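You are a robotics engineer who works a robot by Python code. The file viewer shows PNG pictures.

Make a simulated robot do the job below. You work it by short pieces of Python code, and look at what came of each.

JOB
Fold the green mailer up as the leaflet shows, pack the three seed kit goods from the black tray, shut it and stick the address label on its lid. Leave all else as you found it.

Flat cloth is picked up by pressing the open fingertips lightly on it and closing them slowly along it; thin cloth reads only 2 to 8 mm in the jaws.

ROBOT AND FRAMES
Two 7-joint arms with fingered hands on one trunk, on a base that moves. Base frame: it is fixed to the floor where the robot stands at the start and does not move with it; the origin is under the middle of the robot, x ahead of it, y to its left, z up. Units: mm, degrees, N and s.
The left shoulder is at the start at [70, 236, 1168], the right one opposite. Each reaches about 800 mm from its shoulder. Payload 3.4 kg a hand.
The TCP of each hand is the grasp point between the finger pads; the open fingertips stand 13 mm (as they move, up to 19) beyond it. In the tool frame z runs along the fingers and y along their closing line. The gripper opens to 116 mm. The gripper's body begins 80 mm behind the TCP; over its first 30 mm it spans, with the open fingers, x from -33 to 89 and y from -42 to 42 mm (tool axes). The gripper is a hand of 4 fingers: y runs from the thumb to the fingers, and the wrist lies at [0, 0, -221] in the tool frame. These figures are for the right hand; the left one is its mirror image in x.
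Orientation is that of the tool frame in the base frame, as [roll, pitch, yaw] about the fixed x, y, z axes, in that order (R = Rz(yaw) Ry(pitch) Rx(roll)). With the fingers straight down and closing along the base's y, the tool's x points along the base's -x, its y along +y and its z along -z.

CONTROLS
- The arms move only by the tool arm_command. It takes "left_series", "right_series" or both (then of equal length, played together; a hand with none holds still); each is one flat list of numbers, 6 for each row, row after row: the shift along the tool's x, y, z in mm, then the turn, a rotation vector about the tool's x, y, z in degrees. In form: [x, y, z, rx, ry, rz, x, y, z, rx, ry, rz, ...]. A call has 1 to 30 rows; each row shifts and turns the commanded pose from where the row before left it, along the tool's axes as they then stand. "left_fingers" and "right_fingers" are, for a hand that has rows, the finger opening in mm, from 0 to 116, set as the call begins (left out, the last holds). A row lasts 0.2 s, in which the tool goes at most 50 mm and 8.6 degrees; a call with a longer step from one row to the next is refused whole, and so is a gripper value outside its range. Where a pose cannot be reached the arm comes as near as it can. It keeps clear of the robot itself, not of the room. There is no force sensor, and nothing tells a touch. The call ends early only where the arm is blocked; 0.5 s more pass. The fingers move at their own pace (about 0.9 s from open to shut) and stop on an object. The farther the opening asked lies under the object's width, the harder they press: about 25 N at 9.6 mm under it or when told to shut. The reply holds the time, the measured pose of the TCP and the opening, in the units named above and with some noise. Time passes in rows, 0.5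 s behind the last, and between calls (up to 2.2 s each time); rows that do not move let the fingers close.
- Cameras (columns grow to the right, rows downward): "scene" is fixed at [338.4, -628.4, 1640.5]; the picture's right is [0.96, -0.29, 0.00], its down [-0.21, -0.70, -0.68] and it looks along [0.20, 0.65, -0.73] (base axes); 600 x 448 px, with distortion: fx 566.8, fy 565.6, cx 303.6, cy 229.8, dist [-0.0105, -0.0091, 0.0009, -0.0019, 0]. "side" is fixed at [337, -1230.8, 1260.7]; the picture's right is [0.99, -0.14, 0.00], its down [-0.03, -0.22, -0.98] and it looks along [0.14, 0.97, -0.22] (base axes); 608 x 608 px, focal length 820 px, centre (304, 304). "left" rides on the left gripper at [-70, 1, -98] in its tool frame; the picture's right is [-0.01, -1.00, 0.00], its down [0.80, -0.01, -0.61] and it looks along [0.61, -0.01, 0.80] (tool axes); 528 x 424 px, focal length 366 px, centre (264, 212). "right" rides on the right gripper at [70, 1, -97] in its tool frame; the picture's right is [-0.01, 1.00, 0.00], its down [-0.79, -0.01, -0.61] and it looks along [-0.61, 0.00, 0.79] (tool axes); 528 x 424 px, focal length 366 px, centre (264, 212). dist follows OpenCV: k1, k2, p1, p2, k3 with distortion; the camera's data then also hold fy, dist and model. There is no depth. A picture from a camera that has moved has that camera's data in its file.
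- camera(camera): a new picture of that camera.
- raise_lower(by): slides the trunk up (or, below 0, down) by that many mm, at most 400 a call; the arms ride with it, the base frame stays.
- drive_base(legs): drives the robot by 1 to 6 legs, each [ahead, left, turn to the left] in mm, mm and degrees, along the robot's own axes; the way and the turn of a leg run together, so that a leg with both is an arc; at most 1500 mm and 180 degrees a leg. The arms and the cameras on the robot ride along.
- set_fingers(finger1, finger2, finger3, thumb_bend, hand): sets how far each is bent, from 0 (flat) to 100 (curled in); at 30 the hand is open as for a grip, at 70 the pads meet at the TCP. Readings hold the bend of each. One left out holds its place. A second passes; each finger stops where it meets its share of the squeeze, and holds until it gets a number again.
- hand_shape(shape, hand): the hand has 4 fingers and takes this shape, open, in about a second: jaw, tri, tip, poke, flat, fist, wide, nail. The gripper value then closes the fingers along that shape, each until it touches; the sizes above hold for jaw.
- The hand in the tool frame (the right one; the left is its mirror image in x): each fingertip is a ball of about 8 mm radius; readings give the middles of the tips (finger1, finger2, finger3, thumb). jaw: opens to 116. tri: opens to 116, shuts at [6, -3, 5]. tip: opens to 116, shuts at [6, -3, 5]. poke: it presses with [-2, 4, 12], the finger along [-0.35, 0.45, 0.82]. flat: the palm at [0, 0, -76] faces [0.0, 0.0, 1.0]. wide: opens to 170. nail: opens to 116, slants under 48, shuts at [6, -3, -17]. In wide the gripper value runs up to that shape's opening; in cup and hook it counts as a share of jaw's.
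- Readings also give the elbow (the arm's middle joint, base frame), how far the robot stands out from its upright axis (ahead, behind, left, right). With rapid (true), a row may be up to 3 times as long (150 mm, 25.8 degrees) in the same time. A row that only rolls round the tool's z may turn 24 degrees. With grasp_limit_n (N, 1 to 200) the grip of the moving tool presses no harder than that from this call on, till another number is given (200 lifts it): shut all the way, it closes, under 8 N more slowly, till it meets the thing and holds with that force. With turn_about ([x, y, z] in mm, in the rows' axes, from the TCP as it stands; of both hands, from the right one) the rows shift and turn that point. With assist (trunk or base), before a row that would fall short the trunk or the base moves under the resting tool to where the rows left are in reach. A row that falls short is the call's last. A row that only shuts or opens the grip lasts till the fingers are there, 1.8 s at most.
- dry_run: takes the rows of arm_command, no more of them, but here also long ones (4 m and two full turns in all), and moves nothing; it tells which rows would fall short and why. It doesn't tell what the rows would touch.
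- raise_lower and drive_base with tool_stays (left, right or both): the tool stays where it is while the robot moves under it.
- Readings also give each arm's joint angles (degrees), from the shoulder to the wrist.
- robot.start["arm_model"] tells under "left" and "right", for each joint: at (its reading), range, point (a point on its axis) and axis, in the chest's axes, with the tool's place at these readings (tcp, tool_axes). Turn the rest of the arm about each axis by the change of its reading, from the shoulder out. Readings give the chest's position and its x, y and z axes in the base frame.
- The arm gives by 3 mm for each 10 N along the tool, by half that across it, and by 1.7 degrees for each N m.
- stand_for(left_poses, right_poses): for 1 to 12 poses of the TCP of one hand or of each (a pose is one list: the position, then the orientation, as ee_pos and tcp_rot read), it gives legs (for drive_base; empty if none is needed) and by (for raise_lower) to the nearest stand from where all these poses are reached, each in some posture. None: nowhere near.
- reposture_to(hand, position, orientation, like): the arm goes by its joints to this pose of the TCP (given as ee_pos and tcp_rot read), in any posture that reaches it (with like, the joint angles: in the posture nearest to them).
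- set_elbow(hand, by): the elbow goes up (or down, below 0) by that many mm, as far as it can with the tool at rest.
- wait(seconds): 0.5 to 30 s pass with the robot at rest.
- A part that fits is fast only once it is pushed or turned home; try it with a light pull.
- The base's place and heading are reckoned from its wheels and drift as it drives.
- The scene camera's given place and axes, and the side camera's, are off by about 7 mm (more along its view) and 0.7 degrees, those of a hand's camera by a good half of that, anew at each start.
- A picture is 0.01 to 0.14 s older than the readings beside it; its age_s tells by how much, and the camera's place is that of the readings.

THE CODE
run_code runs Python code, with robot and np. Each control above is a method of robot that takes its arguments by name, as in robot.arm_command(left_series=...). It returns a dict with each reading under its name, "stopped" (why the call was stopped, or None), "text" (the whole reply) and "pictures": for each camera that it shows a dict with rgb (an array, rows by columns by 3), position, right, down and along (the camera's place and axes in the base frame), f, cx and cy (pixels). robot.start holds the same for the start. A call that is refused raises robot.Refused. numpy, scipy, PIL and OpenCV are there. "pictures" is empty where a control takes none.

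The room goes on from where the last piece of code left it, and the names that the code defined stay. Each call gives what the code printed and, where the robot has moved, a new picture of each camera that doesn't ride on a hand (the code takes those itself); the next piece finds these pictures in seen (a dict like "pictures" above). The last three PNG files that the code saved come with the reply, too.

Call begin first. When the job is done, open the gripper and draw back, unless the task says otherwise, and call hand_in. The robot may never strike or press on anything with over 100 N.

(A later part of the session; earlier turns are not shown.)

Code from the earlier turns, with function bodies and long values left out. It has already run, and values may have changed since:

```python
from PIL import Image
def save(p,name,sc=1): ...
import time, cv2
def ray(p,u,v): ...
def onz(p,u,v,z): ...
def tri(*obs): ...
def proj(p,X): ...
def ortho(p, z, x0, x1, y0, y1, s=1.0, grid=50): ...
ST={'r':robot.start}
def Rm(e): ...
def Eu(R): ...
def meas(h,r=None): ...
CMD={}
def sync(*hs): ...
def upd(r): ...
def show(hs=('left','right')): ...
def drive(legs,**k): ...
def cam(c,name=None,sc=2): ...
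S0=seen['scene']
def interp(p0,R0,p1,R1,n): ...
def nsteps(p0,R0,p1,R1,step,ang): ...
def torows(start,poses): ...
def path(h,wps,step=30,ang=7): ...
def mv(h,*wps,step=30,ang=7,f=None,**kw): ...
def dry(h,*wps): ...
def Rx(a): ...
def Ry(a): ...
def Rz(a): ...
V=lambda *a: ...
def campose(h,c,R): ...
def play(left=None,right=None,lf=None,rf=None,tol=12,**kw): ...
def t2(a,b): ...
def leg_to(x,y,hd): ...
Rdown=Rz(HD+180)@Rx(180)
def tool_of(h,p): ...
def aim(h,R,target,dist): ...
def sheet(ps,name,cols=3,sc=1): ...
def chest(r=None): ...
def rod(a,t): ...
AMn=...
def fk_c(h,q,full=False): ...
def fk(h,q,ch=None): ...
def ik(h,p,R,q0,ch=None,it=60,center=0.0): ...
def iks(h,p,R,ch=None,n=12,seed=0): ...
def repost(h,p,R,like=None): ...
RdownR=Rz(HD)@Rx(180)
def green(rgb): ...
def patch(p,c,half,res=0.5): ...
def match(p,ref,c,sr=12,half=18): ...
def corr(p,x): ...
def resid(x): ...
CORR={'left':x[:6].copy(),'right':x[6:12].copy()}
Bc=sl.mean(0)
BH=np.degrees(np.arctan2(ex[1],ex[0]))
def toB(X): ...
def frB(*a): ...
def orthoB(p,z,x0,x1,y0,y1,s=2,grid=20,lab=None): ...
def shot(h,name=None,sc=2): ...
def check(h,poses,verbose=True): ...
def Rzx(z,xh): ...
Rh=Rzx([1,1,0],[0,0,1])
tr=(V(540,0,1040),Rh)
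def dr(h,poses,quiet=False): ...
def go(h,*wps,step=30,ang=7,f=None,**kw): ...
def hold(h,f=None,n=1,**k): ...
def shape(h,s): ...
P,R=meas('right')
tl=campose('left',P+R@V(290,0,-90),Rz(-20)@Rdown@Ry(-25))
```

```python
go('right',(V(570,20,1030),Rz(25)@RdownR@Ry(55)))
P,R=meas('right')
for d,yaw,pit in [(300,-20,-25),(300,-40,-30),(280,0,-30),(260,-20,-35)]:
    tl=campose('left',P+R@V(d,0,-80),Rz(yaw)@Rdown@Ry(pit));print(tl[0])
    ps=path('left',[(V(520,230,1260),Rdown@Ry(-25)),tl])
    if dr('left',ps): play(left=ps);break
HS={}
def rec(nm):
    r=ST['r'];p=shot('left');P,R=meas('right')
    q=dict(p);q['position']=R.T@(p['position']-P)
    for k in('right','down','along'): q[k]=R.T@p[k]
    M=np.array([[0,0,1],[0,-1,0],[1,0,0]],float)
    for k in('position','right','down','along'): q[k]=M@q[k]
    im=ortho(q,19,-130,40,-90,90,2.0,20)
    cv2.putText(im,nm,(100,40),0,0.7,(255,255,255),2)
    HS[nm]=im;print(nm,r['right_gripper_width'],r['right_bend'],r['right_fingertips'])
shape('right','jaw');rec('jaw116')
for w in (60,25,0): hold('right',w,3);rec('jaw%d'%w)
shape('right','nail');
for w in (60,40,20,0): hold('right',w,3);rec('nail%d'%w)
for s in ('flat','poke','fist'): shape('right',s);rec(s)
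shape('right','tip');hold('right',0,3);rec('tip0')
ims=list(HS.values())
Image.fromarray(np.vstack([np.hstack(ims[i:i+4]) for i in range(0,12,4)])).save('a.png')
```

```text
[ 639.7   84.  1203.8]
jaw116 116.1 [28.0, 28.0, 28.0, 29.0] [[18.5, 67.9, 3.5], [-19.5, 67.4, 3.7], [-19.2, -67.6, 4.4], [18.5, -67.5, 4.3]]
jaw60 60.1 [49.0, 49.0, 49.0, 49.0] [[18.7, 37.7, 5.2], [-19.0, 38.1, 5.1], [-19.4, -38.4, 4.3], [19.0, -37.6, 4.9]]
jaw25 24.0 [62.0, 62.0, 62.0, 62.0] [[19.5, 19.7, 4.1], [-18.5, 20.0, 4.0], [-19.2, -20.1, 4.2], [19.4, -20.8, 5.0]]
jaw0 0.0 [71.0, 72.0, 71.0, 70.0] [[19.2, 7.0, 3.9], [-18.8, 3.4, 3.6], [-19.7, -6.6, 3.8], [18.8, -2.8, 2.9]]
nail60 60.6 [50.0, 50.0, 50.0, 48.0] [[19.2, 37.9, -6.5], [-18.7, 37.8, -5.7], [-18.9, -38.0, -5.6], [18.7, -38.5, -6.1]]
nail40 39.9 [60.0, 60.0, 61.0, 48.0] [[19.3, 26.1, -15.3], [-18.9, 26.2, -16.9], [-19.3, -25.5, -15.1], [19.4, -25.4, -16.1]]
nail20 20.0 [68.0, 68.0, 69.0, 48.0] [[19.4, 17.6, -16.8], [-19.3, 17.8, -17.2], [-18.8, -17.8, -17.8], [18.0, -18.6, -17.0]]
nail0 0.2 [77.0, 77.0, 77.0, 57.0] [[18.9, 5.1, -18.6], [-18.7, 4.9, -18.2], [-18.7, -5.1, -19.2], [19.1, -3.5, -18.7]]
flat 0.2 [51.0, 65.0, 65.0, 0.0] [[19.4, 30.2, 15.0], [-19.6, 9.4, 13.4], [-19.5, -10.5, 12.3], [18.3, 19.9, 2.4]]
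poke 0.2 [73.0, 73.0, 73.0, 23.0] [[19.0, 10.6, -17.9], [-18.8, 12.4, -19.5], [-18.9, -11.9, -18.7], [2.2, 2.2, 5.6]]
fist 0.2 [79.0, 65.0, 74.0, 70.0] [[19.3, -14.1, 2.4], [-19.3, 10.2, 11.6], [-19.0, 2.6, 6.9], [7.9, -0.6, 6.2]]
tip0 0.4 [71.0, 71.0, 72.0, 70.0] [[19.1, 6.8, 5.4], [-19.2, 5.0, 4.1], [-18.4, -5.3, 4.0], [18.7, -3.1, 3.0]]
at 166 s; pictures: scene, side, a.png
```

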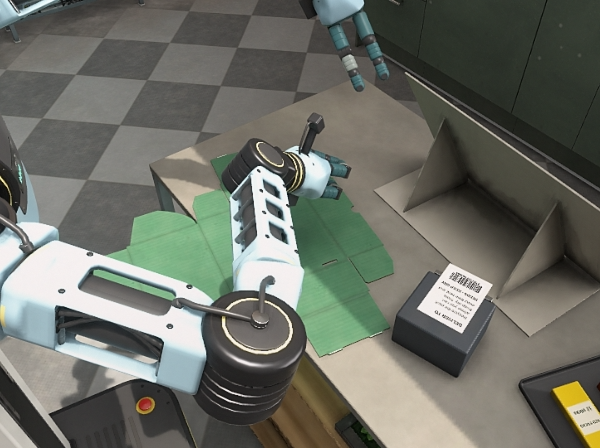

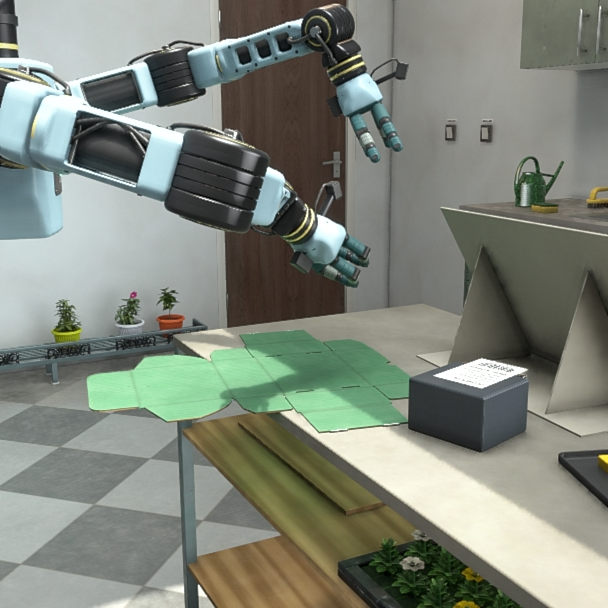

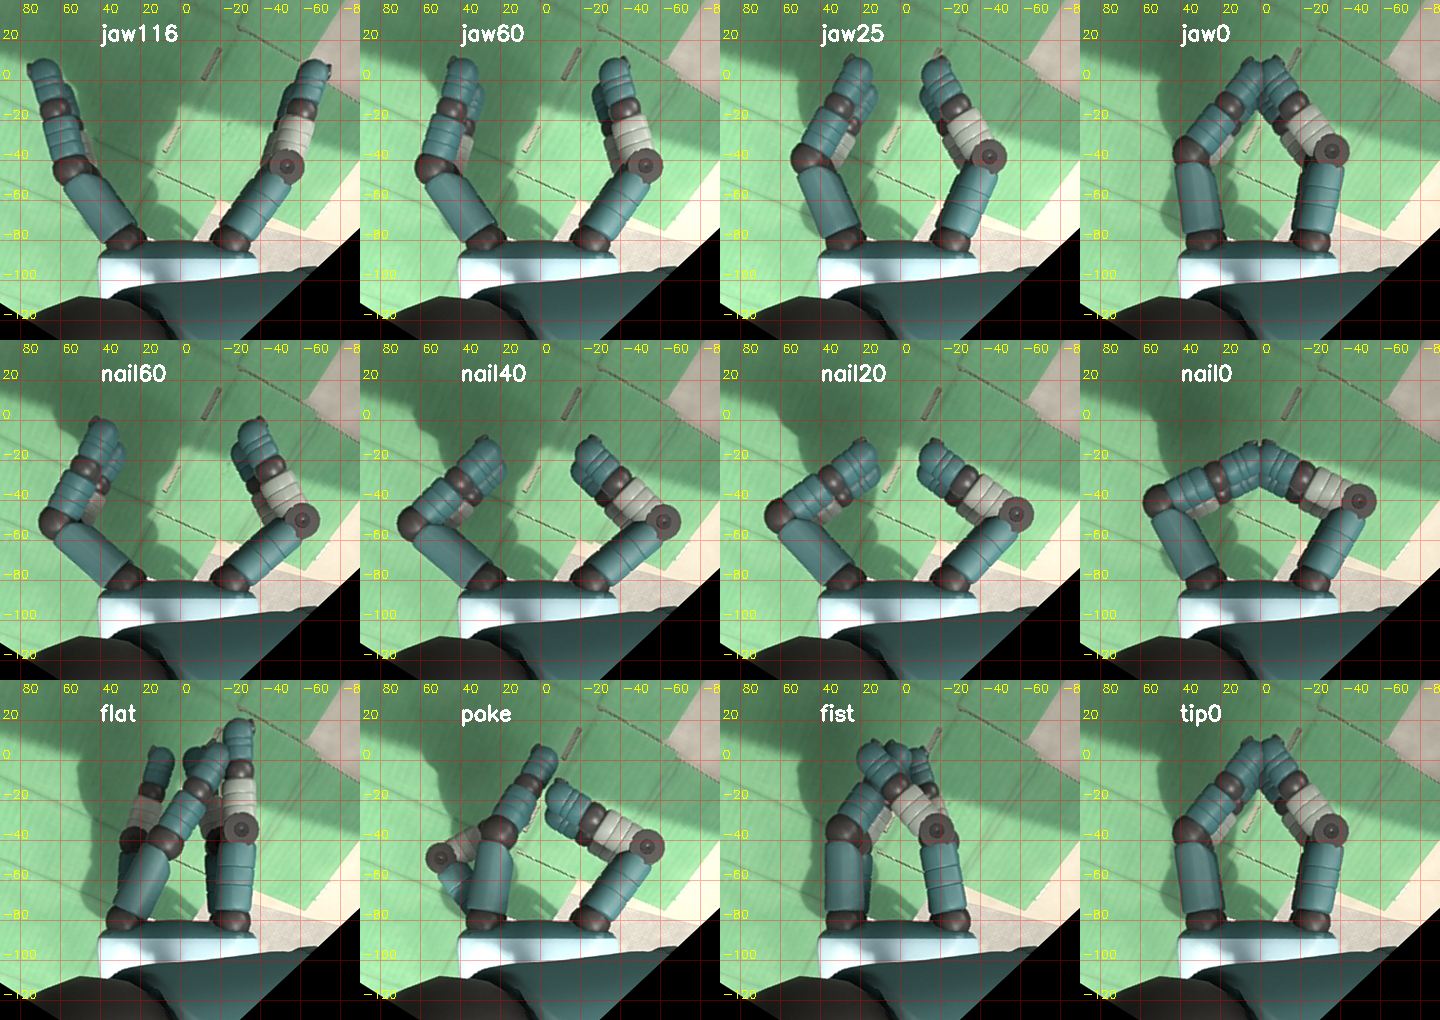

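```python
shape('right','jaw')
HS={}
def fing(h,f1=None,f2=None,f3=None,th=None):
    a={k:float(v) for k,v in zip(('finger1','finger2','finger3','thumb_bend'),(f1,f2,f3,th)) if v is not None}
    return upd(robot.set_fingers(hand=h,**a))
for b in (0,15,40,60,70,80,90,100):
    fing('right',b,0,b,0);rec('b%d'%b)
ims=list(HS.values())
Image.fromarray(np.vstack([np.hstack(ims[i:i+4]) for i in range(0,8,4)])).save('a.png')
shape('right','jaw')
p=shot('left','b.png',1.5)
```

```text
b0 168.0 [2.0, 3.0, 1.0, 2.0] [[18.6, 90.8, -10.3], [-19.0, 89.7, -9.8], [-19.5, -90.2, -11.3], [19.3, -91.9, -11.2]]
b15 156.4 [15.0, 0.0, 15.0, 2.0] [[18.9, 80.3, -1.5], [-19.1, 92.8, -12.1], [-19.1, -79.7, -3.5], [19.3, -91.9, -11.2]]
b40 133.8 [37.0, 0.0, 36.0, 2.0] [[19.6, 56.0, 5.3], [-19.1, 92.8, -12.1], [-18.5, -57.4, 4.7], [19.3, -91.9, -11.2]]
b60 101.5 [59.0, 0.0, 59.0, 2.0] [[19.1, 24.7, 5.6], [-19.1, 92.8, -12.1], [-19.5, -23.8, 4.6], [19.3, -91.9, -11.2]]
b70 87.1 [69.0, 0.0, 69.0, 2.0] [[20.0, 9.2, 5.8], [-19.1, 92.8, -12.1], [-19.3, -8.6, 4.6], [19.3, -91.9, -11.2]]
b80 70.0 [79.0, 0.0, 79.0, 2.0] [[19.0, -7.7, -6.4], [-19.1, 92.8, -12.1], [-18.8, 6.9, -7.0], [19.3, -91.9, -11.2]]
b90 60.4 [89.0, 0.0, 89.0, 2.0] [[19.1, -17.7, -23.1], [-19.1, 92.8, -12.1], [-19.6, 16.8, -22.2], [19.3, -91.9, -11.2]]
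b100 61.2 [99.0, 0.0, 99.0, 2.0] [[18.4, -20.9, -39.8], [-19.1, 92.8, -12.1], [-19.7, 22.0, -39.9], [19.3, -91.9, -11.2]]
at 176 s; pictures: scene, side, a.png, b.png
```

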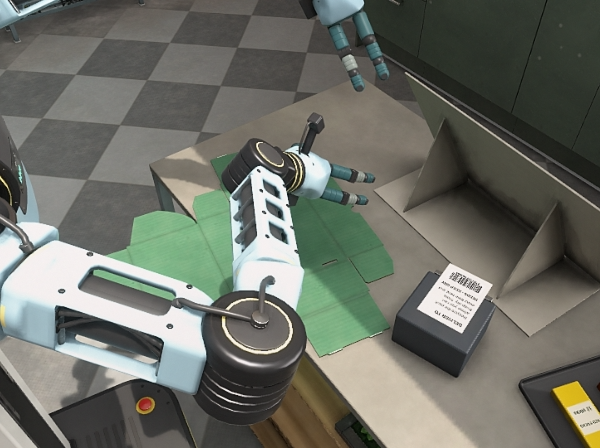

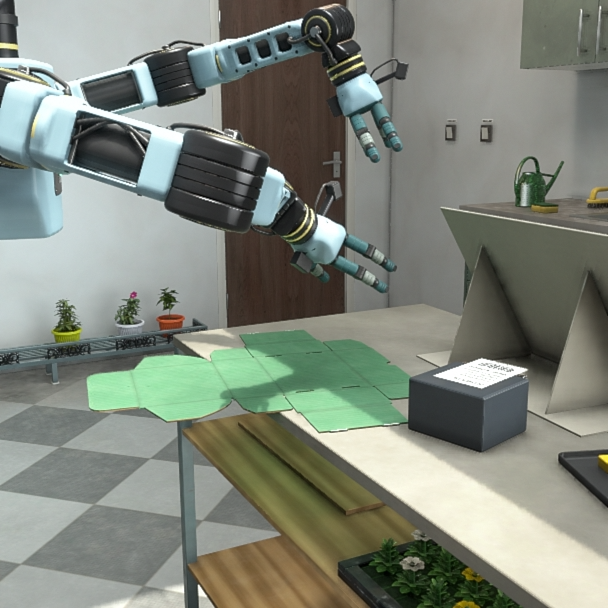

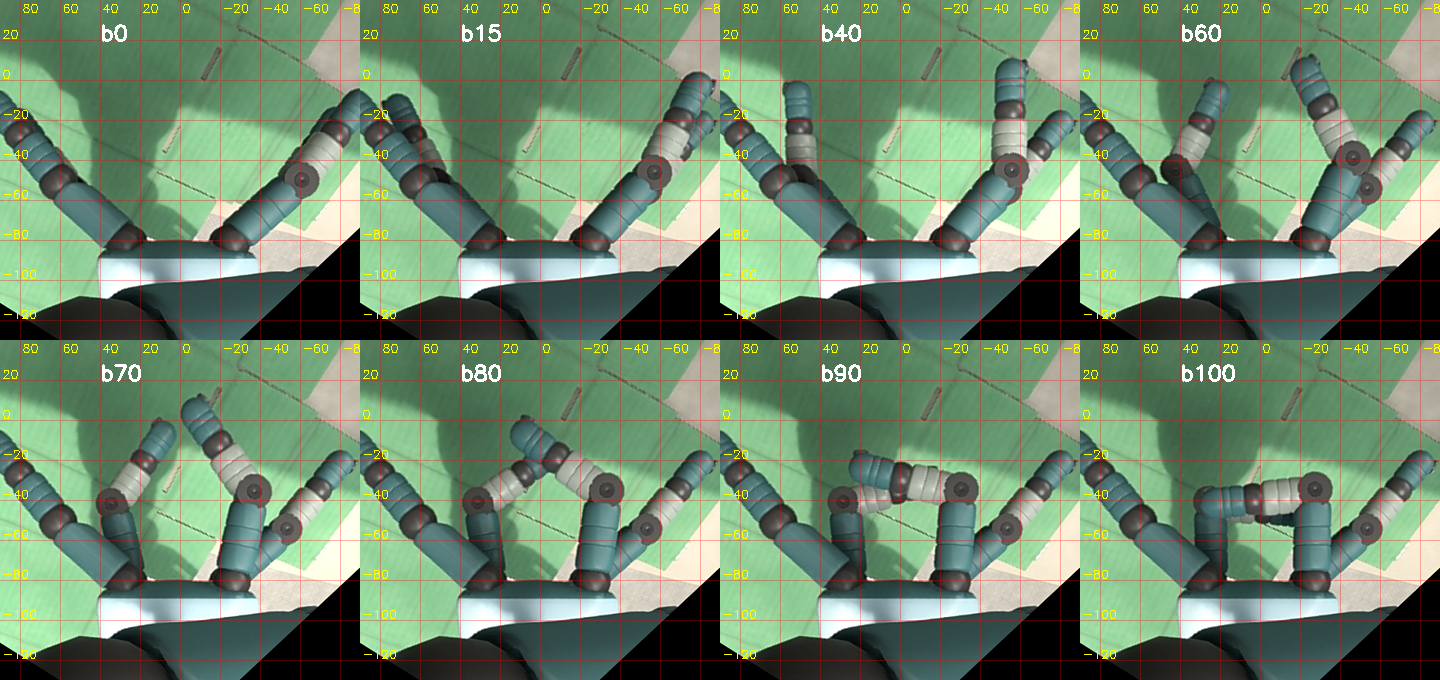

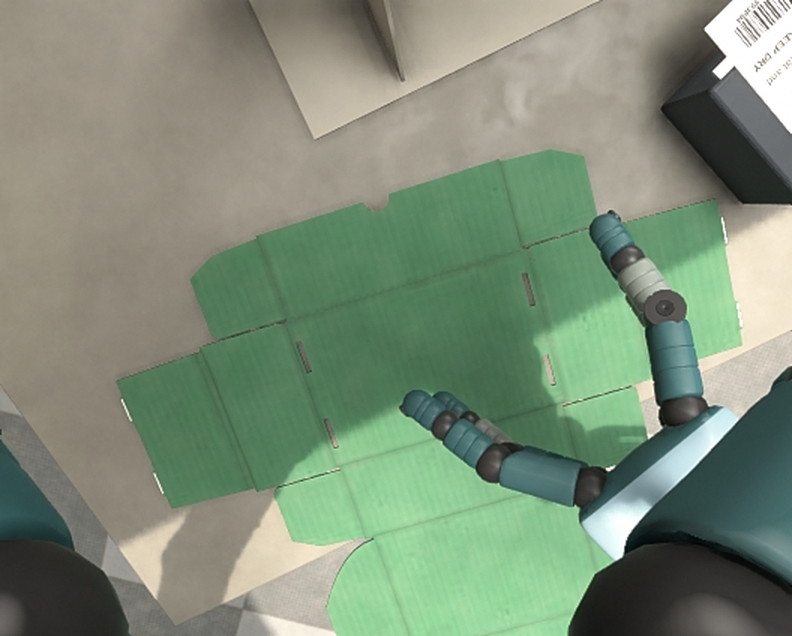

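```python
ZT=850.0;ZM=851.0
def _wing(s):
    pts=[(-151,97),(-155,113),(-163,128),(-176,142),(-193,155),(-212,165),(-259,165),(-283,97)]
    return [(a,s*b) for a,b in pts]
PAN={'base':(None,None,None,[(71.5,107.7),(71.5,-107.7),(-71.5,-107.7),(-71.5,107.7)]),
 'front':('base',(71.5,0),(1,0),[(71.5,105),(148,105),(148,-105),(71.5,-105)]),
 'back':('base',(-71.5,0),(-1,0),[(-71.5,105),(-150,105),(-150,-105),(-71.5,-105)]),
 'lid':('back',(-150,0),(-1,0),[(-150,97),(-290,97),(-290,-97),(-150,-97)]),
 'tuck':('lid',(-290,0),(-1,0),[(-290,92),(-345,92),(-357,86),(-362,74),(-362,-74),(-357,-86),(-345,-92),(-290,-92)])}
for s,n in ((1,'P'),(-1,'M')):
    PAN['fe'+n]=('front',(0,s*105),(0,s),[(74,s*105),(146,s*105),(143,s*147),(130,s*172),(74,s*172)])
    PAN['be'+n]=('back',(0,s*105),(0,s),[(-74,s*105),(-148,s*105),(-145,s*147),(-132,s*172),(-74,s*172)])
    PAN['side'+n]=('base',(0,s*107.7),(0,s),[(72,s*107.7),(72,s*186),(-72,s*186),(-72,s*107.7)])
    PAN['sp'+n]=('side'+n,(0,s*186),(0,s),[(68,s*186),(68,s*192),(-68,s*192),(-68,s*186)])
    PAN['in'+n]=('sp'+n,(0,s*192),(0,s),[(68,s*192),(65,s*268),(-65,s*268),(-68,s*192)])
    PAN['wing'+n]=('lid',(0,s*97),(0,s),_wing(s))
BOX=dict(x=Bc[0],y=Bc[1],yaw=BH,z=ZM,tilt=0.,roll=0.,**{k:0. for k in PAN if k!='base'})
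def boxT(b):
    T={'base':(Rz(b['yaw'])@Ry(b['tilt'])@Rx(b['roll']),V(b['x'],b['y'],b['z']))}
    for k,(par,o,d,poly) in PAN.items():
        if par is None: continue
        ax=np.cross(V(*d,0),V(0,0,1));Ri=rod(ax,np.radians(b[k]));o=V(*o,0)
        R,t=T[par];T[k]=(R@Ri,R@(o-Ri@o)+t)
    return T
def bpt(k,x,y,z=0,b=None,**ch):
    R,t=boxT(dict(b or BOX,**ch))[k];return R@V(x,y,z)+t
def polys(b):
    T=boxT(b);return {k:np.c_[np.array(PAN[k][3]),np.zeros(len(PAN[k][3]))]@T[k][0].T+T[k][1] for k in PAN}
def W(*a):   # box frame -> world
    return V(BOX['x'],BOX['y'],ZM)+Rz(BOX['yaw'])@np.array(a[0] if len(a)==1 else a,float)
def Wi(p): return Rz(BOX['yaw']).T@(np.array(p)-V(BOX['x'],BOX['y'],ZM))
BT=np.array([[0,92,-11],[15,80,-2],[30,66,5],[40,52,5.3],[49,38,5],[60,23,5],[70,8,5],[80,-8.5,-7],[90,-18,-24],[100,-21.5,-41]])
def tips_b(h,b):
    if np.isscalar(b): b=[b]*4
    sx=1 if h=='right' else -1;o=[]
    for bb,x_,s in zip(b,(19,-19,-19,19),(1,1,-1,-1)): o.append([x_*sx,s*np.interp(bb,BT[:,0],BT[:,1]),np.interp(bb,BT[:,0],BT[:,2])])
    return np.array(o)
def tips_w(h,w): return tips_b(h,np.interp(w/2+8,BT[::-1,1],BT[::-1,0]))
def handsph(h,tips):
    sx=1 if h=='right' else -1;S_=[];N=[]
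    for i,(t,s) in enumerate(zip(np.array(tips,float),(1,1,-1,-1))):
        b=V(28,-81);e=V(s*t[1],t[2]);d=min(np.linalg.norm(e-b),95.9);uu=(e-b)/np.linalg.norm(e-b)
        a=(46**2-50**2+d*d)/(2*d);hh=np.sqrt(max(46**2-a*a,0));k=b+uu*a+V(uu[1],-uu[0])*hh
        x0=(19,-19,-19,19)[i]*sx
        for f in np.linspace(0,1,8): q=b+(k-b)*f;S_.append([x0,s*q[0],q[1],10]);N.append('prox%d'%i)
        for f in np.linspace(0,1,9)[1:]: q=k+(e-k)*f;S_.append([x0+(t[0]-x0)*f,s*q[0],q[1],9.5-1.5*f]);N.append(('tip%d' if f==1 else 'mid%d')%i)
    for z in (-88,-105,-122,-140):
        for a in (-25,0,25):
            for b_ in (-34,-17,0,17,34): S_.append([a,b_,z,9]);N.append('palm')
    for z in (-160,-180): S_.append([0,0,z,38]);N.append('neck')
    S_.append([0,0,-221,55]);N.append('wrist')
    S_.append([78*sx,0,-107,24]);N.append('cam');S_.append([55*sx,0,-125,14]);N.append('cam');S_.append([60*sx,0,-140,14]);N.append('cam')
    S_.append([-42*sx,0,-125,18]);N.append('pod');S_.append([-42*sx,0,-145,18]);N.append('pod')
    return np.array(S_),N
def wsph(h,pose=None,tips=None,elbow=None):
    P,R=pose or meas(h);S_,N=handsph(h,ST['r'][h+'_fingertips'] if tips is None else tips)
    C=S_[:,:3]@R.T+P;r=S_[:,3]
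    if elbow is not None:
        w=P+R@V(0,0,-221);f=np.linspace(0.15,1,8)[:,None];C=np.vstack([C,w+(np.array(elbow)-w)*f]);r=np.r_[r,np.linspace(45,65,8)];N=N+['fore']*8
    return C,r,N
def polydist(C,R,t,poly):
    Lc=(C-t)@R;Q=Lc[:,:2];poly=np.array(poly,float);A=poly;B_=np.roll(poly,-1,0);E=B_-A
    D_=Q[:,None]-A[None];s=np.clip((D_*E).sum(2)/(E*E).sum(1),0,1);d=np.linalg.norm(D_-s[...,None]*E,axis=2).min(1)
    cr=E[None,:,0]*D_[...,1]-E[None,:,1]*D_[...,0];ins=(cr>=0).all(1)|(cr<=0).all(1)
    return np.sqrt(np.where(ins,0,d)**2+Lc[:,2]**2),Lc
TAB=dict(c=frB(-190,315,0),n=Rz(BH+10.7)@V(1,0,0))
def clear(h,pose=None,tips=None,b=None,elbow=None,lim=12):
    C,r,N=wsph(h,pose,tips,elbow);T=boxT(b or BOX);out={}
    for k in PAN:
        d,Lc=polydist(C,*T[k],PAN[k][3]);d=d-r-1;i=d.argmin()
        if d[i]<lim: out[k]=(round(float(d[i]),1),N[i]+('+' if Lc[i,2]>0 else '-'))
    n=(C-TAB['c'])@TAB['n'];tt=(C-TAB['c'])@np.cross(TAB['n'],[0,0,1])
    d=np.sqrt(np.minimum(n,0)**2+np.minimum(tt,0)**2+np.maximum(C[:,2]-ZT,0)**2+np.maximum(ZT-30-C[:,2],0)**2)-r;i=d.argmin()
    if d[i]<lim: out['table']=(round(float(d[i]),1),N[i])
    return out
def overlay(p,b=None,sc=2,hands=(),crop=None,keys=None):
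    im=cv2.resize(p['rgb'],None,fx=sc,fy=sc,interpolation=cv2.INTER_CUBIC)
    def px(X): return (proj(p,X)+0.5)*sc-0.5
    if b is not False:
      for k,P in polys(b or BOX).items():
        if keys and k not in keys: continue
        if ((P-p['position'])@p['along']).min()<15: continue
        cv2.polylines(im,[(px(P)*16).astype(np.int32)],True,(255,40,40),1,cv2.LINE_AA,4)
    for h in hands:
        C,r,N=wsph(h,elbow=ST['r'][h+'_elbow'])
        for c,rr,n in zip(C,r,N):
            dep=(c-p['position'])@p['along']
            if dep>30 and n[:3] in('tip','cam','pod','wri','nec','for'): cv2.circle(im,tuple(px(c)[0].astype(int).tolist()),int(rr*p['f']/dep*sc),(255,255,0),1,cv2.LINE_AA)
    if crop: im=im[int(crop[1]*sc):int(crop[3]*sc),int(crop[0]*sc):int(crop[2]*sc)]
    return im
def put(name,*ims):
    H=max(i.shape[0] for i in ims);Image.fromarray(np.hstack([np.pad(i,((0,H-i.shape[0]),(0,0),(0,0))) for i in ims])).save(name)
put('a.png',overlay(shot('side'),hands=('left','right'),crop=(50,0,480,450)),overlay(shot('scene'),hands=('left','right'),crop=(80,0,420,400)))
```

```text
at 176 s; pictures: a.png
```

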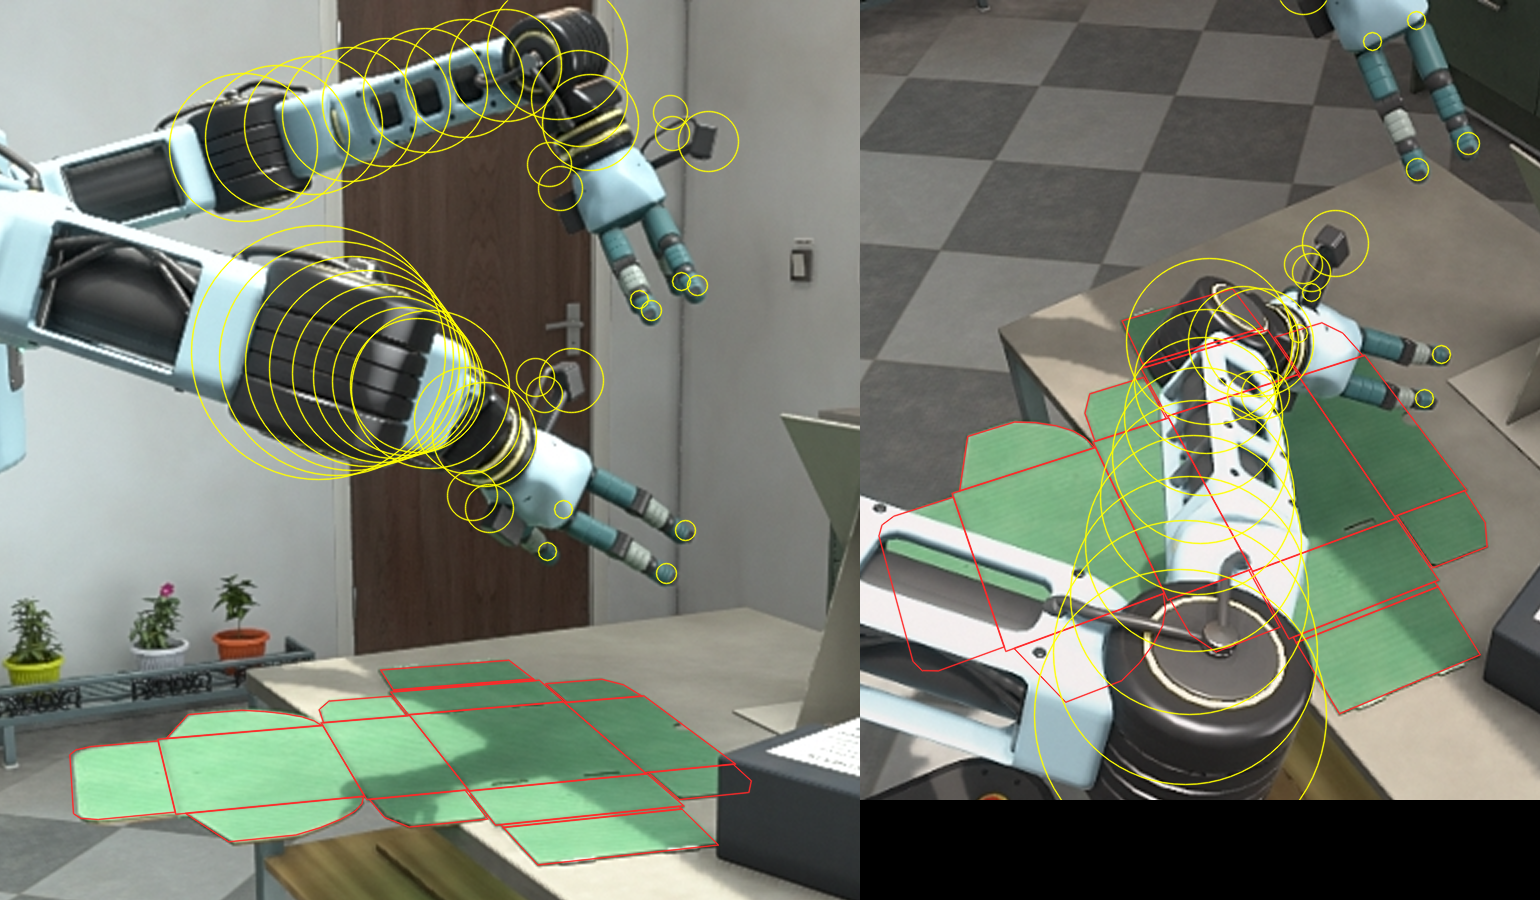

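```python
def RB(z,cam_dir,h):
    # orientation from finger direction and the side where the camera sits, in box axes
    R=Rzx(z,np.array(cam_dir,float)*(1 if h=='right' else -1));return Rz(BOX['yaw'])@R
def touch(h,R,tips,idx,k,xy,side,b=None,gap=0,**ch):
    Rp,t=boxT(dict(b or BOX,**ch))[k];n=Rp[:,2]*side
    tw=np.array(tips)[list(idx)]@R.T;P=Rp@V(*xy,0)+t-tw.mean(0)
    return (P+n*(9+gap-((P+tw-t)@n).min()),R)
def dirv(az,el): return V(np.cos(np.radians(az))*np.cos(np.radians(el)),np.sin(np.radians(az))*np.cos(np.radians(el)),np.sin(np.radians(el)))
tp_push=tips_b('right',[30,30,100,100])
def pushback(a,gap=0):
    el=5-0.3*a
    R=RB(dirv(40,el),dirv(130,0),'right')
    return touch('right',R,tp_push,(0,1),'back',(-178,-45),-1,back=a,gap=gap)
print(pushback(0)[1].round(2))
for a in (0,25,50,90,115):
    print(a,Wi(pushback(a)[0]),clear('right',pushback(a),tp_push,dict(BOX,back=a)))
for o in iks('right',*pushback(0,15)): print(o)
hl=(W(-20,35,14),RB([0,0,-1],[1,0,0],'left'))
for o in iks('left',*hl): print(o)
show()
```

```text
[[-0.7 -0.1  0.7]
 [ 0.7 -0.1  0.7]
 [ 0.   1.   0.1]]
0 [-177.4  -44.5  -75.2] {'back': (9.2, 'tip1-'), 'lid': (0.0, 'tip0-')}
25 [-180.   -50.1  -33.5] {'back': (10.2, 'tip1-'), 'lid': (0.0, 'tip1-')}
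50 [-166.6  -55.5    5.7] {'lid': (-0.0, 'tip1-')}
90 [-115.2  -63.9   47.2] {'lid': (0.0, 'tip1-')}
115 [-72.9 -68.7  50. ] {'lid': (-0.0, 'tip1-')}
(np.float64(45.44428884039634), array([  2.8,  22.4, -77.1,  56. ,  46.4,  64.6, -18.6]), array([ 141.4, -295.6, 1004.9]))
(np.float64(32.687946853835), array([-15.7,   9.7, -32.1,  56. ,  -4.8,  57.5,   2.6]), array([  65.6, -258.8,  999.3]))
(np.float64(8.03232123046493), array([ -19.7,  -15. ,   13.7,   56.1,  118.5,  -69.9, -156.4]), array([  38.6, -166.6, 1008.1]))
(np.float64(36.71435215073961), array([  72.5,   13.7,  -98.8,   72.6, -103.3,   72.7,  -29.9]), array([ 291.3,  321.5, 1181.8]))
(np.float64(27.617716846384894), array([ 56.5,  12.9, -75. ,  72.6,  56.7, -85.7, 144.4]), array([ 265. ,  314.1, 1123.3]))
(np.float64(20.470985029150313), array([ 44.4,   7.5, -56.3,  72.6,  39.2, -94.5, 136.5]), array([ 240.3,  288.2, 1082.9]))
left pos [ 638.5   82.2 1203.5] rot [179.9  25.1 168.7] err [-1.2 -1.8 -0.3] ang 0.2 w 169.0 J [105.   5. -87.  54. -93.  80. -59.] elb [ 303.  281. 1339.]
right pos [ 573.4   19.9 1030.5] rot [179.8 -54.9  33.6] err [ 3.4 -0.1  0.5] ang 0.2 w 115.4 J [  72.   47.  -90.  116. -156.   51.  -23.] elb [ 332. -371. 1203.]
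at 176 s; pictures: none, as the robot has not moved
```

```python
go('right',(V(520,-250,1130),RdownR@Ry(35)))
R0=pushback(0)[1]
st=(W(-130,-260,170),R0)
for o in iks('right',*st): print(o)
repost('right',*st,like=[20,35,-60,110,40,30,-30]);fing('right',30,30,100,100)
shape('left','jaw')
go('left',(W(-20,35,120),hl[1]))
go('left',W(-20,35,22),step=20)
show()
for z in (17,15,13.5,12,11):
    mv('left',W(-20,35,z));r=ST['r']
    print(z,Wi(meas('left')[0]),np.array(r['left_fingertips'])[:,2],np.array(r['left_fingertips'])[:,1],r['chest position'][2])
```

```text
(np.float64(21.343881808557583), array([ 12.1,  94.2, -77.4, 122.7,  62.3,  59.8, -10.9]), array([ 160.8, -493.8, 1257.1]))
(np.float64(21.32666784831926), array([-41.3,   7. ,  27.8, 122.7, -59.1,  56.8,  83. ]), array([ -38.3, -292.4, 1044.6]))
(np.float64(21.31709989383883), array([-36.4,  -1.7,  32. , 122.7, 112.6, -65. , -92.3]), array([ -28. , -251.2, 1029.2]))
(np.float64(2.2335500398540944), array([ -63.8,   57.6,   15.1,  122.7, -158.8,  -38.7, -160.6]), array([  34.7, -472.2, 1176.9]))
left pos [483.  107.1 873.7] rot [ 179.8    0.3 -174.1] err [-3.3  0.8  0.7] ang 0.6 w 115.3 J [  76.   14. -103.   75. -100.   71.  -29.] elb [ 294.  325. 1201.]
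right pos [ 409.2 -198.9 1021.6] rot [ 85.    0.  136.5] err [-0.4  0.9  0.8] ang 0.0 w 34.4 J [  43.   93. -108.  121.   60.   59.   -9.] elb [ 153. -493. 1253.]
17 [-22.9  35.8  18.4] [4.2 5.4 3.9 3.7] [ 65.9  65.8 -66.2 -66.5] 1271.1
15 [-22.3  34.9  15.2] [4.2 5.4 3.9 3.7] [ 65.9  65.8 -66.2 -66.5] 1271.1
13.5 [-21.6  35.7  14.8] [4.2 5.4 4.  3.7] [ 65.9  65.8 -66.8 -66.5] 1271.1
12 [-20.2  34.6  14.1] [4.2 5.4 4.3 3.7] [ 65.9  65.8 -66.3 -66.5] 1270.4
11 [-20.1  34.7  14. ] [4.2 5.4 4.6 5.1] [ 65.9  65.8 -66.  -65.9] 1270.4
at 192 s; pictures: scene, side
```

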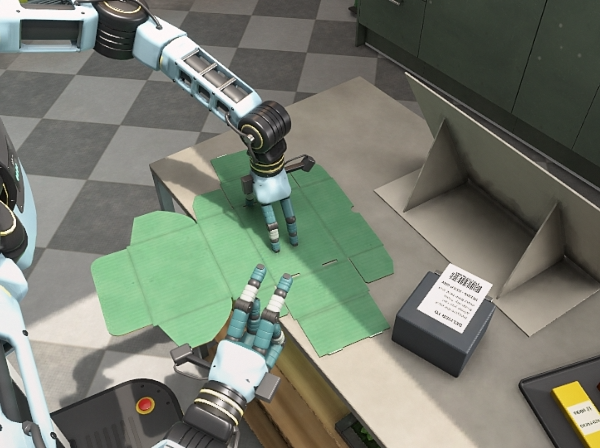

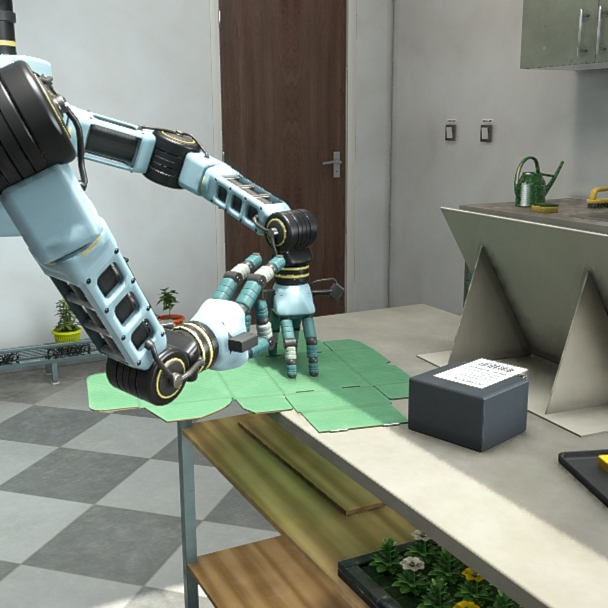

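```python
def pathclear(h,ps,tips=None,b=None,lim=8):
    worst={}
    for i,p in enumerate(ps):
        for k,v in clear(h,p,tips,b,lim=lim).items():
            if k not in worst or v[0]<worst[k][0]: worst[k]=v+(i,)
    return worst
def safe(h,*wps,step=30,ang=7,lim=4,ign=(),tips=None,**kw):
    ps=path(h,wps,step,ang);w=pathclear(h,path(h,wps,8,3),tips,lim=lim);w={k:v for k,v in w.items() if k not in ign}
    if w: print('TOO CLOSE',h,w);raise RuntimeError('clearance')
    if not dr(h,ps): raise RuntimeError('dry run failed')
    return play(**{h:ps},**kw)
safe('right',W(-200,-250,120),W(-215,-240,-95),pushback(0,18),pushback(0,5))
ps=[pushback(a) for a in np.arange(0,51,4)]
assert dr('right',ps);play(right=ps);show()
BOX['back']=48
def look2(name='a.png',sc=2,hands=(),b=None,c1=(50,130,480,470),c2=(80,50,430,400)):
    global pD,pS
    pD=shot('side');pS=shot('scene')
    put(name,overlay(pD,b,sc,hands,crop=c1),overlay(pS,b,sc,hands,crop=c2))
look2()
```

```text
left pos [486.8 106.1 864.8] rot [ 179.9    0.2 -173.3] err [ 0.5 -0.2  2.8] ang 0.4 w 115.5 J [  75.   13. -103.   72. -100.   70.  -29.] elb [ 293.  319. 1197.]
right pos [348.1   1.3 852.9] rot [ 99.5  -0.2 136.4] err [-0.9  1.1 -0.9] ang 0.2 w 34.4 J [  26.   48. -105.  105.   93.   54.  -54.] elb [ 221. -389. 1084.]
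at 201 s; pictures: scene, side, a.png
```

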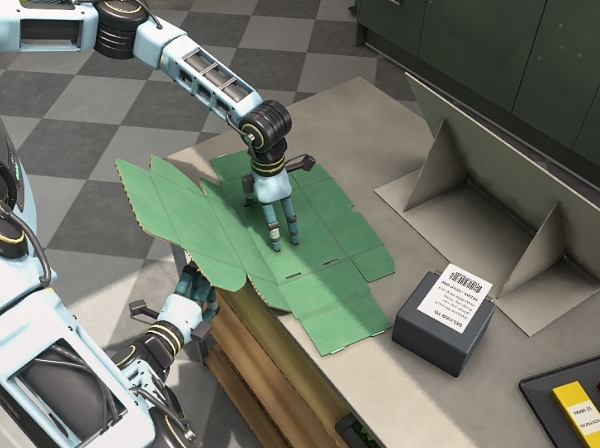

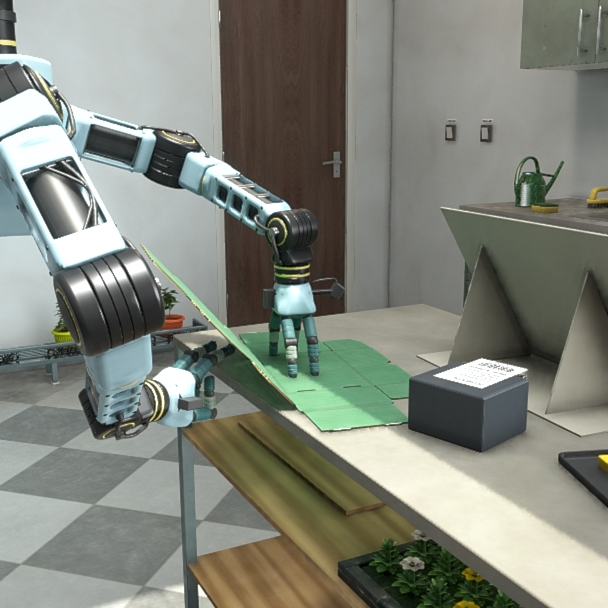

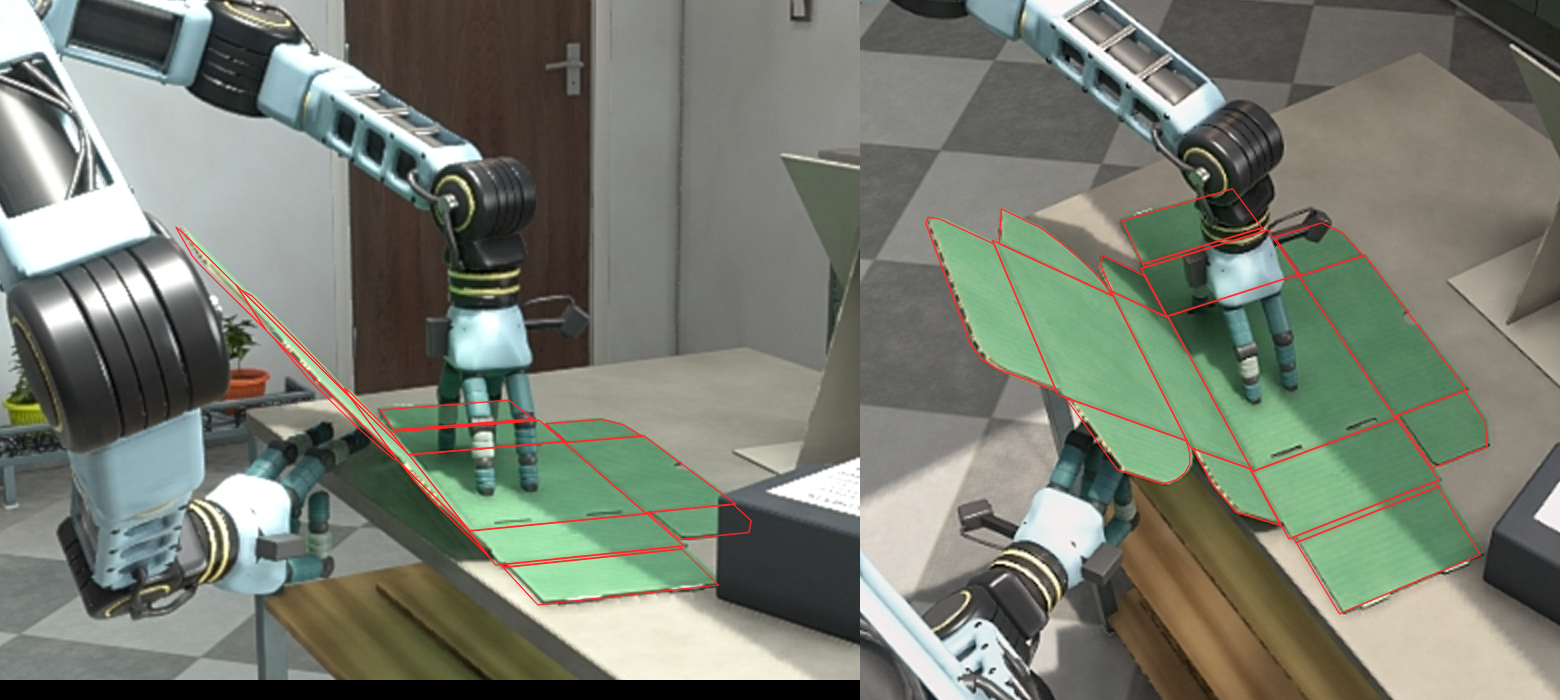

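```python
play(right=[pushback(a) for a in np.arange(44,-1,-4)])
def gmask(p):
    if 'gm' in p: return p['gm']
    f=p['rgb'].astype(np.float32)+4;g=f[...,1]
    a=(g-f[...,0])/g;c=(g-f[...,2])/g
    p['gm']=np.clip((a-0.08)/0.1,0,1)*np.clip((c-0.08)/0.08,0,1);return p['gm']
def robmask(p,grow=3):
    m=np.zeros(p['rgb'].shape[:2],np.uint8)
    for h in('left','right'):
        C,r,N=wsph(h,elbow=ST['r'][h+'_elbow'])
        _,_,pts,_=fk(h,ST['r'][h+'_joint angles']);f=np.linspace(0,1,8)[:,None]
        C=np.vstack([C,pts[1]+(pts[3]-pts[1])*f]);r=np.r_[r,[70]*8]
        dep=(C-p['position'])@p['along'];uv=proj(p,C)
        for c,rr,d in zip(uv,r,dep):
            if d>rr+3 and np.abs(c).max()<3000: cv2.circle(m,(int(c[0]),int(c[1])),int(rr*p['f']/np.sqrt(d*d-rr*rr)*1.1+grow),1,-1)
    return m
def render(p,b,ss=2):
    H,W_=p['rgb'].shape[:2];m=np.zeros((H*ss,W_*ss),np.uint8)
    for k,P in polys(b).items():
        if ((P-p['position'])@p['along']).min()<15: continue
        cv2.fillPoly(m,[(((proj(p,P)+0.5)*ss-0.5)*16).astype(np.int32)],255,cv2.LINE_8,4)
    return cv2.resize(m,(W_,H),interpolation=cv2.INTER_AREA).astype(np.float32)/255
def snap(c):
    p=shot(c);p['rm']=robmask(p);return p
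def cost(ps,b):
    return sum((np.abs(render(p,b)-gmask(p))*(1-p['rm'])).sum() for p in ps)
def fit(ps,keys,b=None,rng=16,apply=True,verbose=True):
    b=dict(b or BOX);best=cost(ps,b);st=rng
    while st>0.2:
        for rep in range(4):
            imp=False
            for k in keys:
                s0=st*(0.3 if k in('yaw','tilt','roll') else 1)
                for s in (s0,-s0):
                    moved=False
                    for _ in range(6):
                        c=cost(ps,dict(b,**{k:b[k]+s}))
                        if c<best-1e-3: best=c;b[k]+=s;imp=moved=True
                        else: break
                    if moved: break
            if not imp: break
        st/=2
    if verbose: print({k:round(float(b[k]),1) for k in keys},round(float(best)))
    if apply: BOX.update(b)
    return b
def fixed():
    global pD,pS
    pD=snap('side');pS=snap('scene');return [pD,pS]
def ov2(name='a.png',sc=2,hands=(),b=None,c1=(50,130,480,470),c2=(80,50,430,400)):
    put(name,overlay(pD,b,sc,hands,crop=c1),overlay(pS,b,sc,hands,crop=c2))
BOX['back']=30
fit(fixed(),['back','lid']);ov2()
upd(robot.wait(seconds=10));fit(fixed(),['back','lid'],rng=2);
```

```text
{'back': 15.0, 'lid': 3.0} 15839
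{'back': 15.0, 'lid': 3.0} 15817
at 214 s; pictures: scene, side, a.png
```

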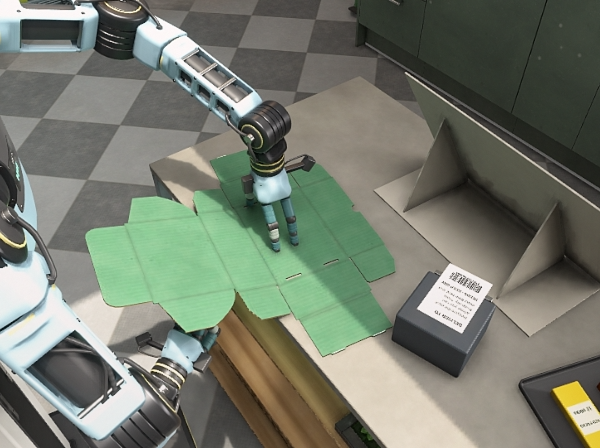

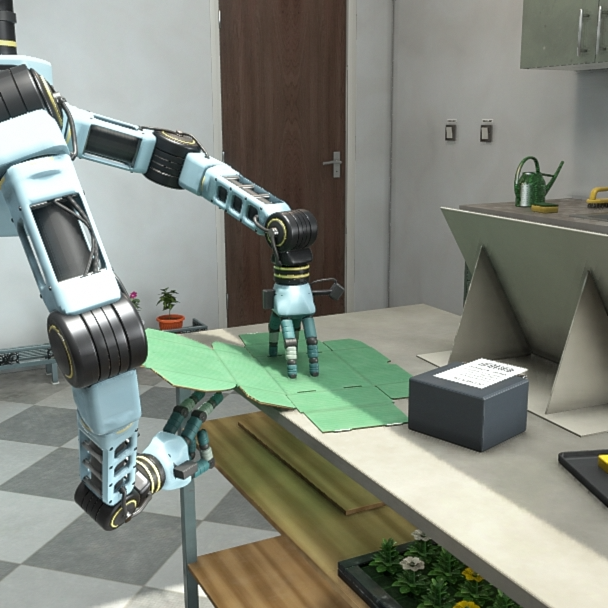

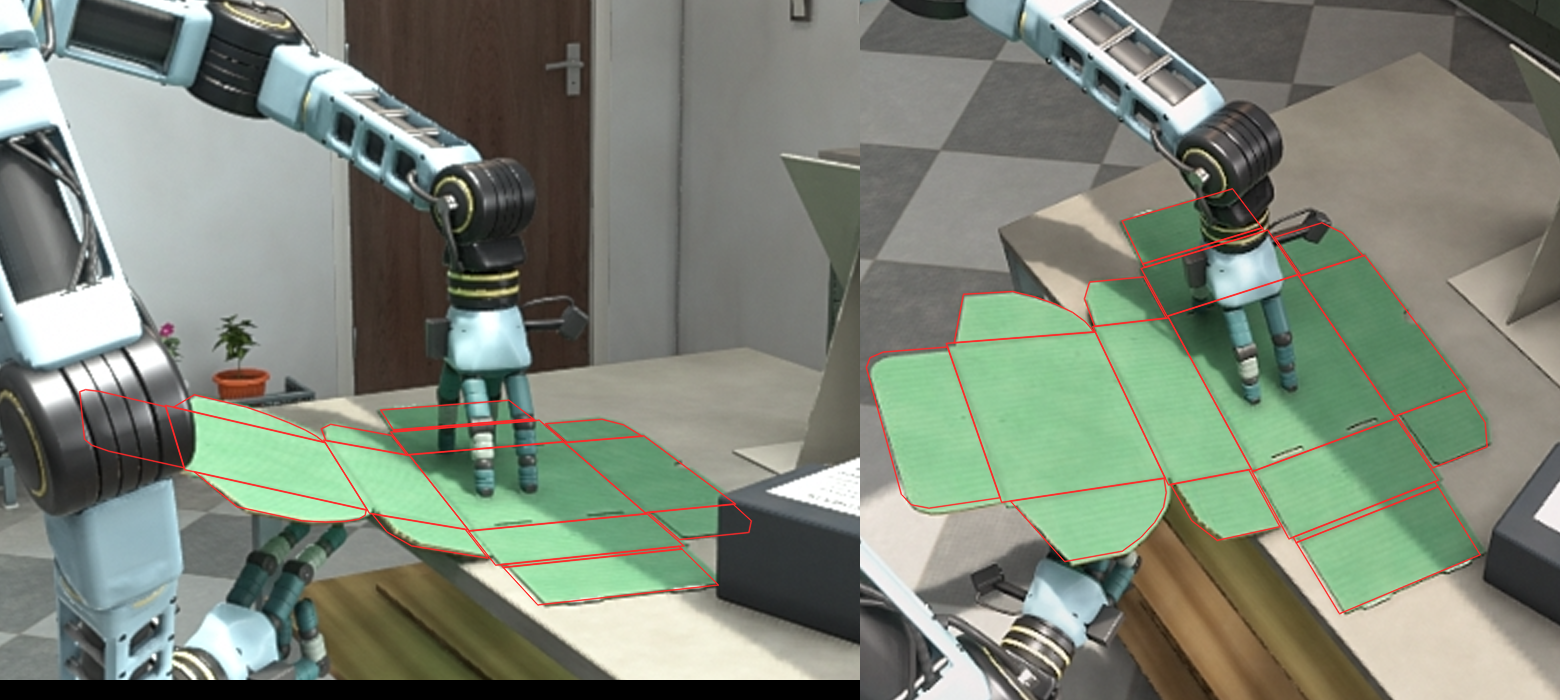

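```python
tp60=tips_w('left',60)
for c,y0,tilt,az in [(20,70,45,-90),(25,80,50,-90),(25,80,50,-105),(30,85,55,-90),(35,70,45,-110)]:
    R=RB(dirv(az,-(90-tilt)),[0,0,1],'left')
    pose=touch('left',R,tp60,(1,2),'base',(c,y0),1)
    so=iks('left',*pose,n=5)
    print(c,y0,tilt,az,[(round(o[0]),o[1].round(),Wi(o[2]).round()) for o in so[:2]])
    for a in (110,120,130): print('   ',a,clear('left',pose,tp60,dict(BOX,back=a,lid=0),elbow=so[0][2]))
```

```text
20 70 45 -90 [(44, array([ 40.,  21., -44.,  62.,  85., -71.,  12.]), array([-266.,  311.,  232.])), (8, array([  84.,   23., -131.,   62.,   -8.,   42.,  164.]), array([-194.,  321.,  372.]))]
    110 {'base': (0.0, 'tip1+'), 'front': (7.2, 'tip1+'), 'back': (1.1, 'prox3+'), 'lid': (1.1, 'prox3+'), 'beP': (10.3, 'prox2+'), 'wingP': (-4.8, 'palm+'), 'table': (2.0, 'tip1')}
    120 {'base': (0.0, 'tip1+'), 'front': (7.2, 'tip1+'), 'back': (-9.1, 'prox3-'), 'lid': (-24.2, 'cam+'), 'tuck': (12.0, 'cam+'), 'beP': (0.8, 'prox2+'), 'wingP': (-26.3, 'neck+'), 'table': (2.0, 'tip1')}
    130 {'base': (0.0, 'tip1+'), 'front': (7.2, 'tip1+'), 'back': (-9.2, 'prox2+'), 'lid': (-2.6, 'mid3-'), 'beP': (-8.9, 'prox2+'), 'wingP': (-18.0, 'neck-'), 'table': (2.0, 'tip1')}
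25 80 50 -90 [(42, array([ 39.,  20., -39.,  57.,  89., -73.,   4.]), array([-266.,  307.,  230.])), (11, array([  77.,   26., -122.,   57.,  -10.,   48.,  161.]), array([-204.,  331.,  349.]))]
    110 {'base': (0.0, 'tip1+'), 'front': (3.4, 'tip1+'), 'back': (6.1, 'prox3+'), 'lid': (6.1, 'prox3+'), 'beP': (10.6, 'prox3+'), 'wingP': (2.2, 'palm+'), 'table': (2.0, 'tip1')}
    120 {'base': (0.0, 'tip1+'), 'front': (3.4, 'tip1+'), 'back': (-7.0, 'prox3+'), 'lid': (-16.2, 'cam+'), 'beP': (2.6, 'prox3+'), 'wingP': (-19.1, 'cam+'), 'table': (2.0, 'tip1')}
    130 {'base': (0.0, 'tip1+'), 'front': (3.4, 'tip1+'), 'back': (-9.2, 'mid3+'), 'lid': (-6.7, 'mid3+'), 'beP': (-3.4, 'prox2+'), 'wingP': (-9.7, 'palm+'), 'table': (2.0, 'tip1')}
25 80 50 -105 [(28, array([ 53.,  11., -47.,  30.,  94., -84., -16.]), array([-218.,  263.,  273.])), (14, array([  66.,   15., -100.,   30.,  -34.,   73.,  158.]), array([-202.,  275.,  307.]))]
    110 {'base': (0.0, 'tip1+'), 'front': (4.3, 'tip1+'), 'back': (10.9, 'prox3+'), 'beP': (11.2, 'prox3+'), 'sideP': (9.0, 'mid2+'), 'wingP': (10.7, 'prox3+'), 'table': (2.0, 'tip1')}
    120 {'base': (0.0, 'tip1+'), 'front': (4.3, 'tip1+'), 'back': (-2.1, 'prox3+'), 'lid': (-12.5, 'cam+'), 'tuck': (11.2, 'cam+'), 'beP': (-0.8, 'prox3+'), 'sideP': (9.0, 'mid2+'), 'wingP': (-13.8, 'cam+'), 'table': (2.0, 'tip1')}
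    130 {'base': (0.0, 'tip1+'), 'front': (4.3, 'tip1+'), 'back': (-8.8, 'mid3-'), 'lid': (-8.8, 'mid3-'), 'beP': (-2.6, 'mid3-'), 'sideP': (9.0, 'mid2+'), 'wingP': (-10.8, 'prox3+'), 'table': (2.0, 'tip1')}
30 85 55 -90 [(40, array([ 40.,  18., -35.,  50.,  91., -75.,  -3.]), array([-262.,  299.,  230.])), (14, array([  71.,   26., -114.,   50.,  -12.,   54.,  158.]), array([-211.,  330.,  326.]))]
    110 {'base': (0.0, 'tip1+'), 'front': (0.7, 'tip1+'), 'back': (11.3, 'prox3+'), 'lid': (11.8, 'prox3+'), 'feP': (9.6, 'mid1+'), 'beP': (11.6, 'prox3+'), 'sideP': (11.1, 'mid1+'), 'wingP': (11.2, 'prox3+'), 'table': (2.0, 'tip1')}
    120 {'base': (0.0, 'tip1+'), 'front': (0.7, 'tip1+'), 'back': (-2.1, 'prox3+'), 'lid': (-1.5, 'prox3+'), 'feP': (9.6, 'mid1+'), 'beP': (-0.6, 'prox3+'), 'sideP': (11.1, 'mid1+'), 'wingP': (-13.4, 'cam+'), 'table': (2.0, 'tip1')}
    130 {'base': (0.0, 'tip1+'), 'front': (0.7, 'tip1+'), 'back': (-8.5, 'mid3+'), 'lid': (-9.2, 'mid3+'), 'feP': (9.6, 'mid1+'), 'beP': (-1.7, 'prox3-'), 'sideP': (11.1, 'mid1+'), 'wingP': (-9.8, 'prox3-'), 'table': (2.0, 'tip1')}
35 70 45 -110 []
Traceback (most recent call last):
  File "code33", line 8, in <module>
    for a in (110,120,130): print('   ',a,clear('left',pose,tp60,dict(BOX,back=a,lid=0),elbow=so[0][2]))
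                                                                                              ~~^^^
IndexError: list index out of range
at 214 s; pictures: none, as the robot has not moved
```

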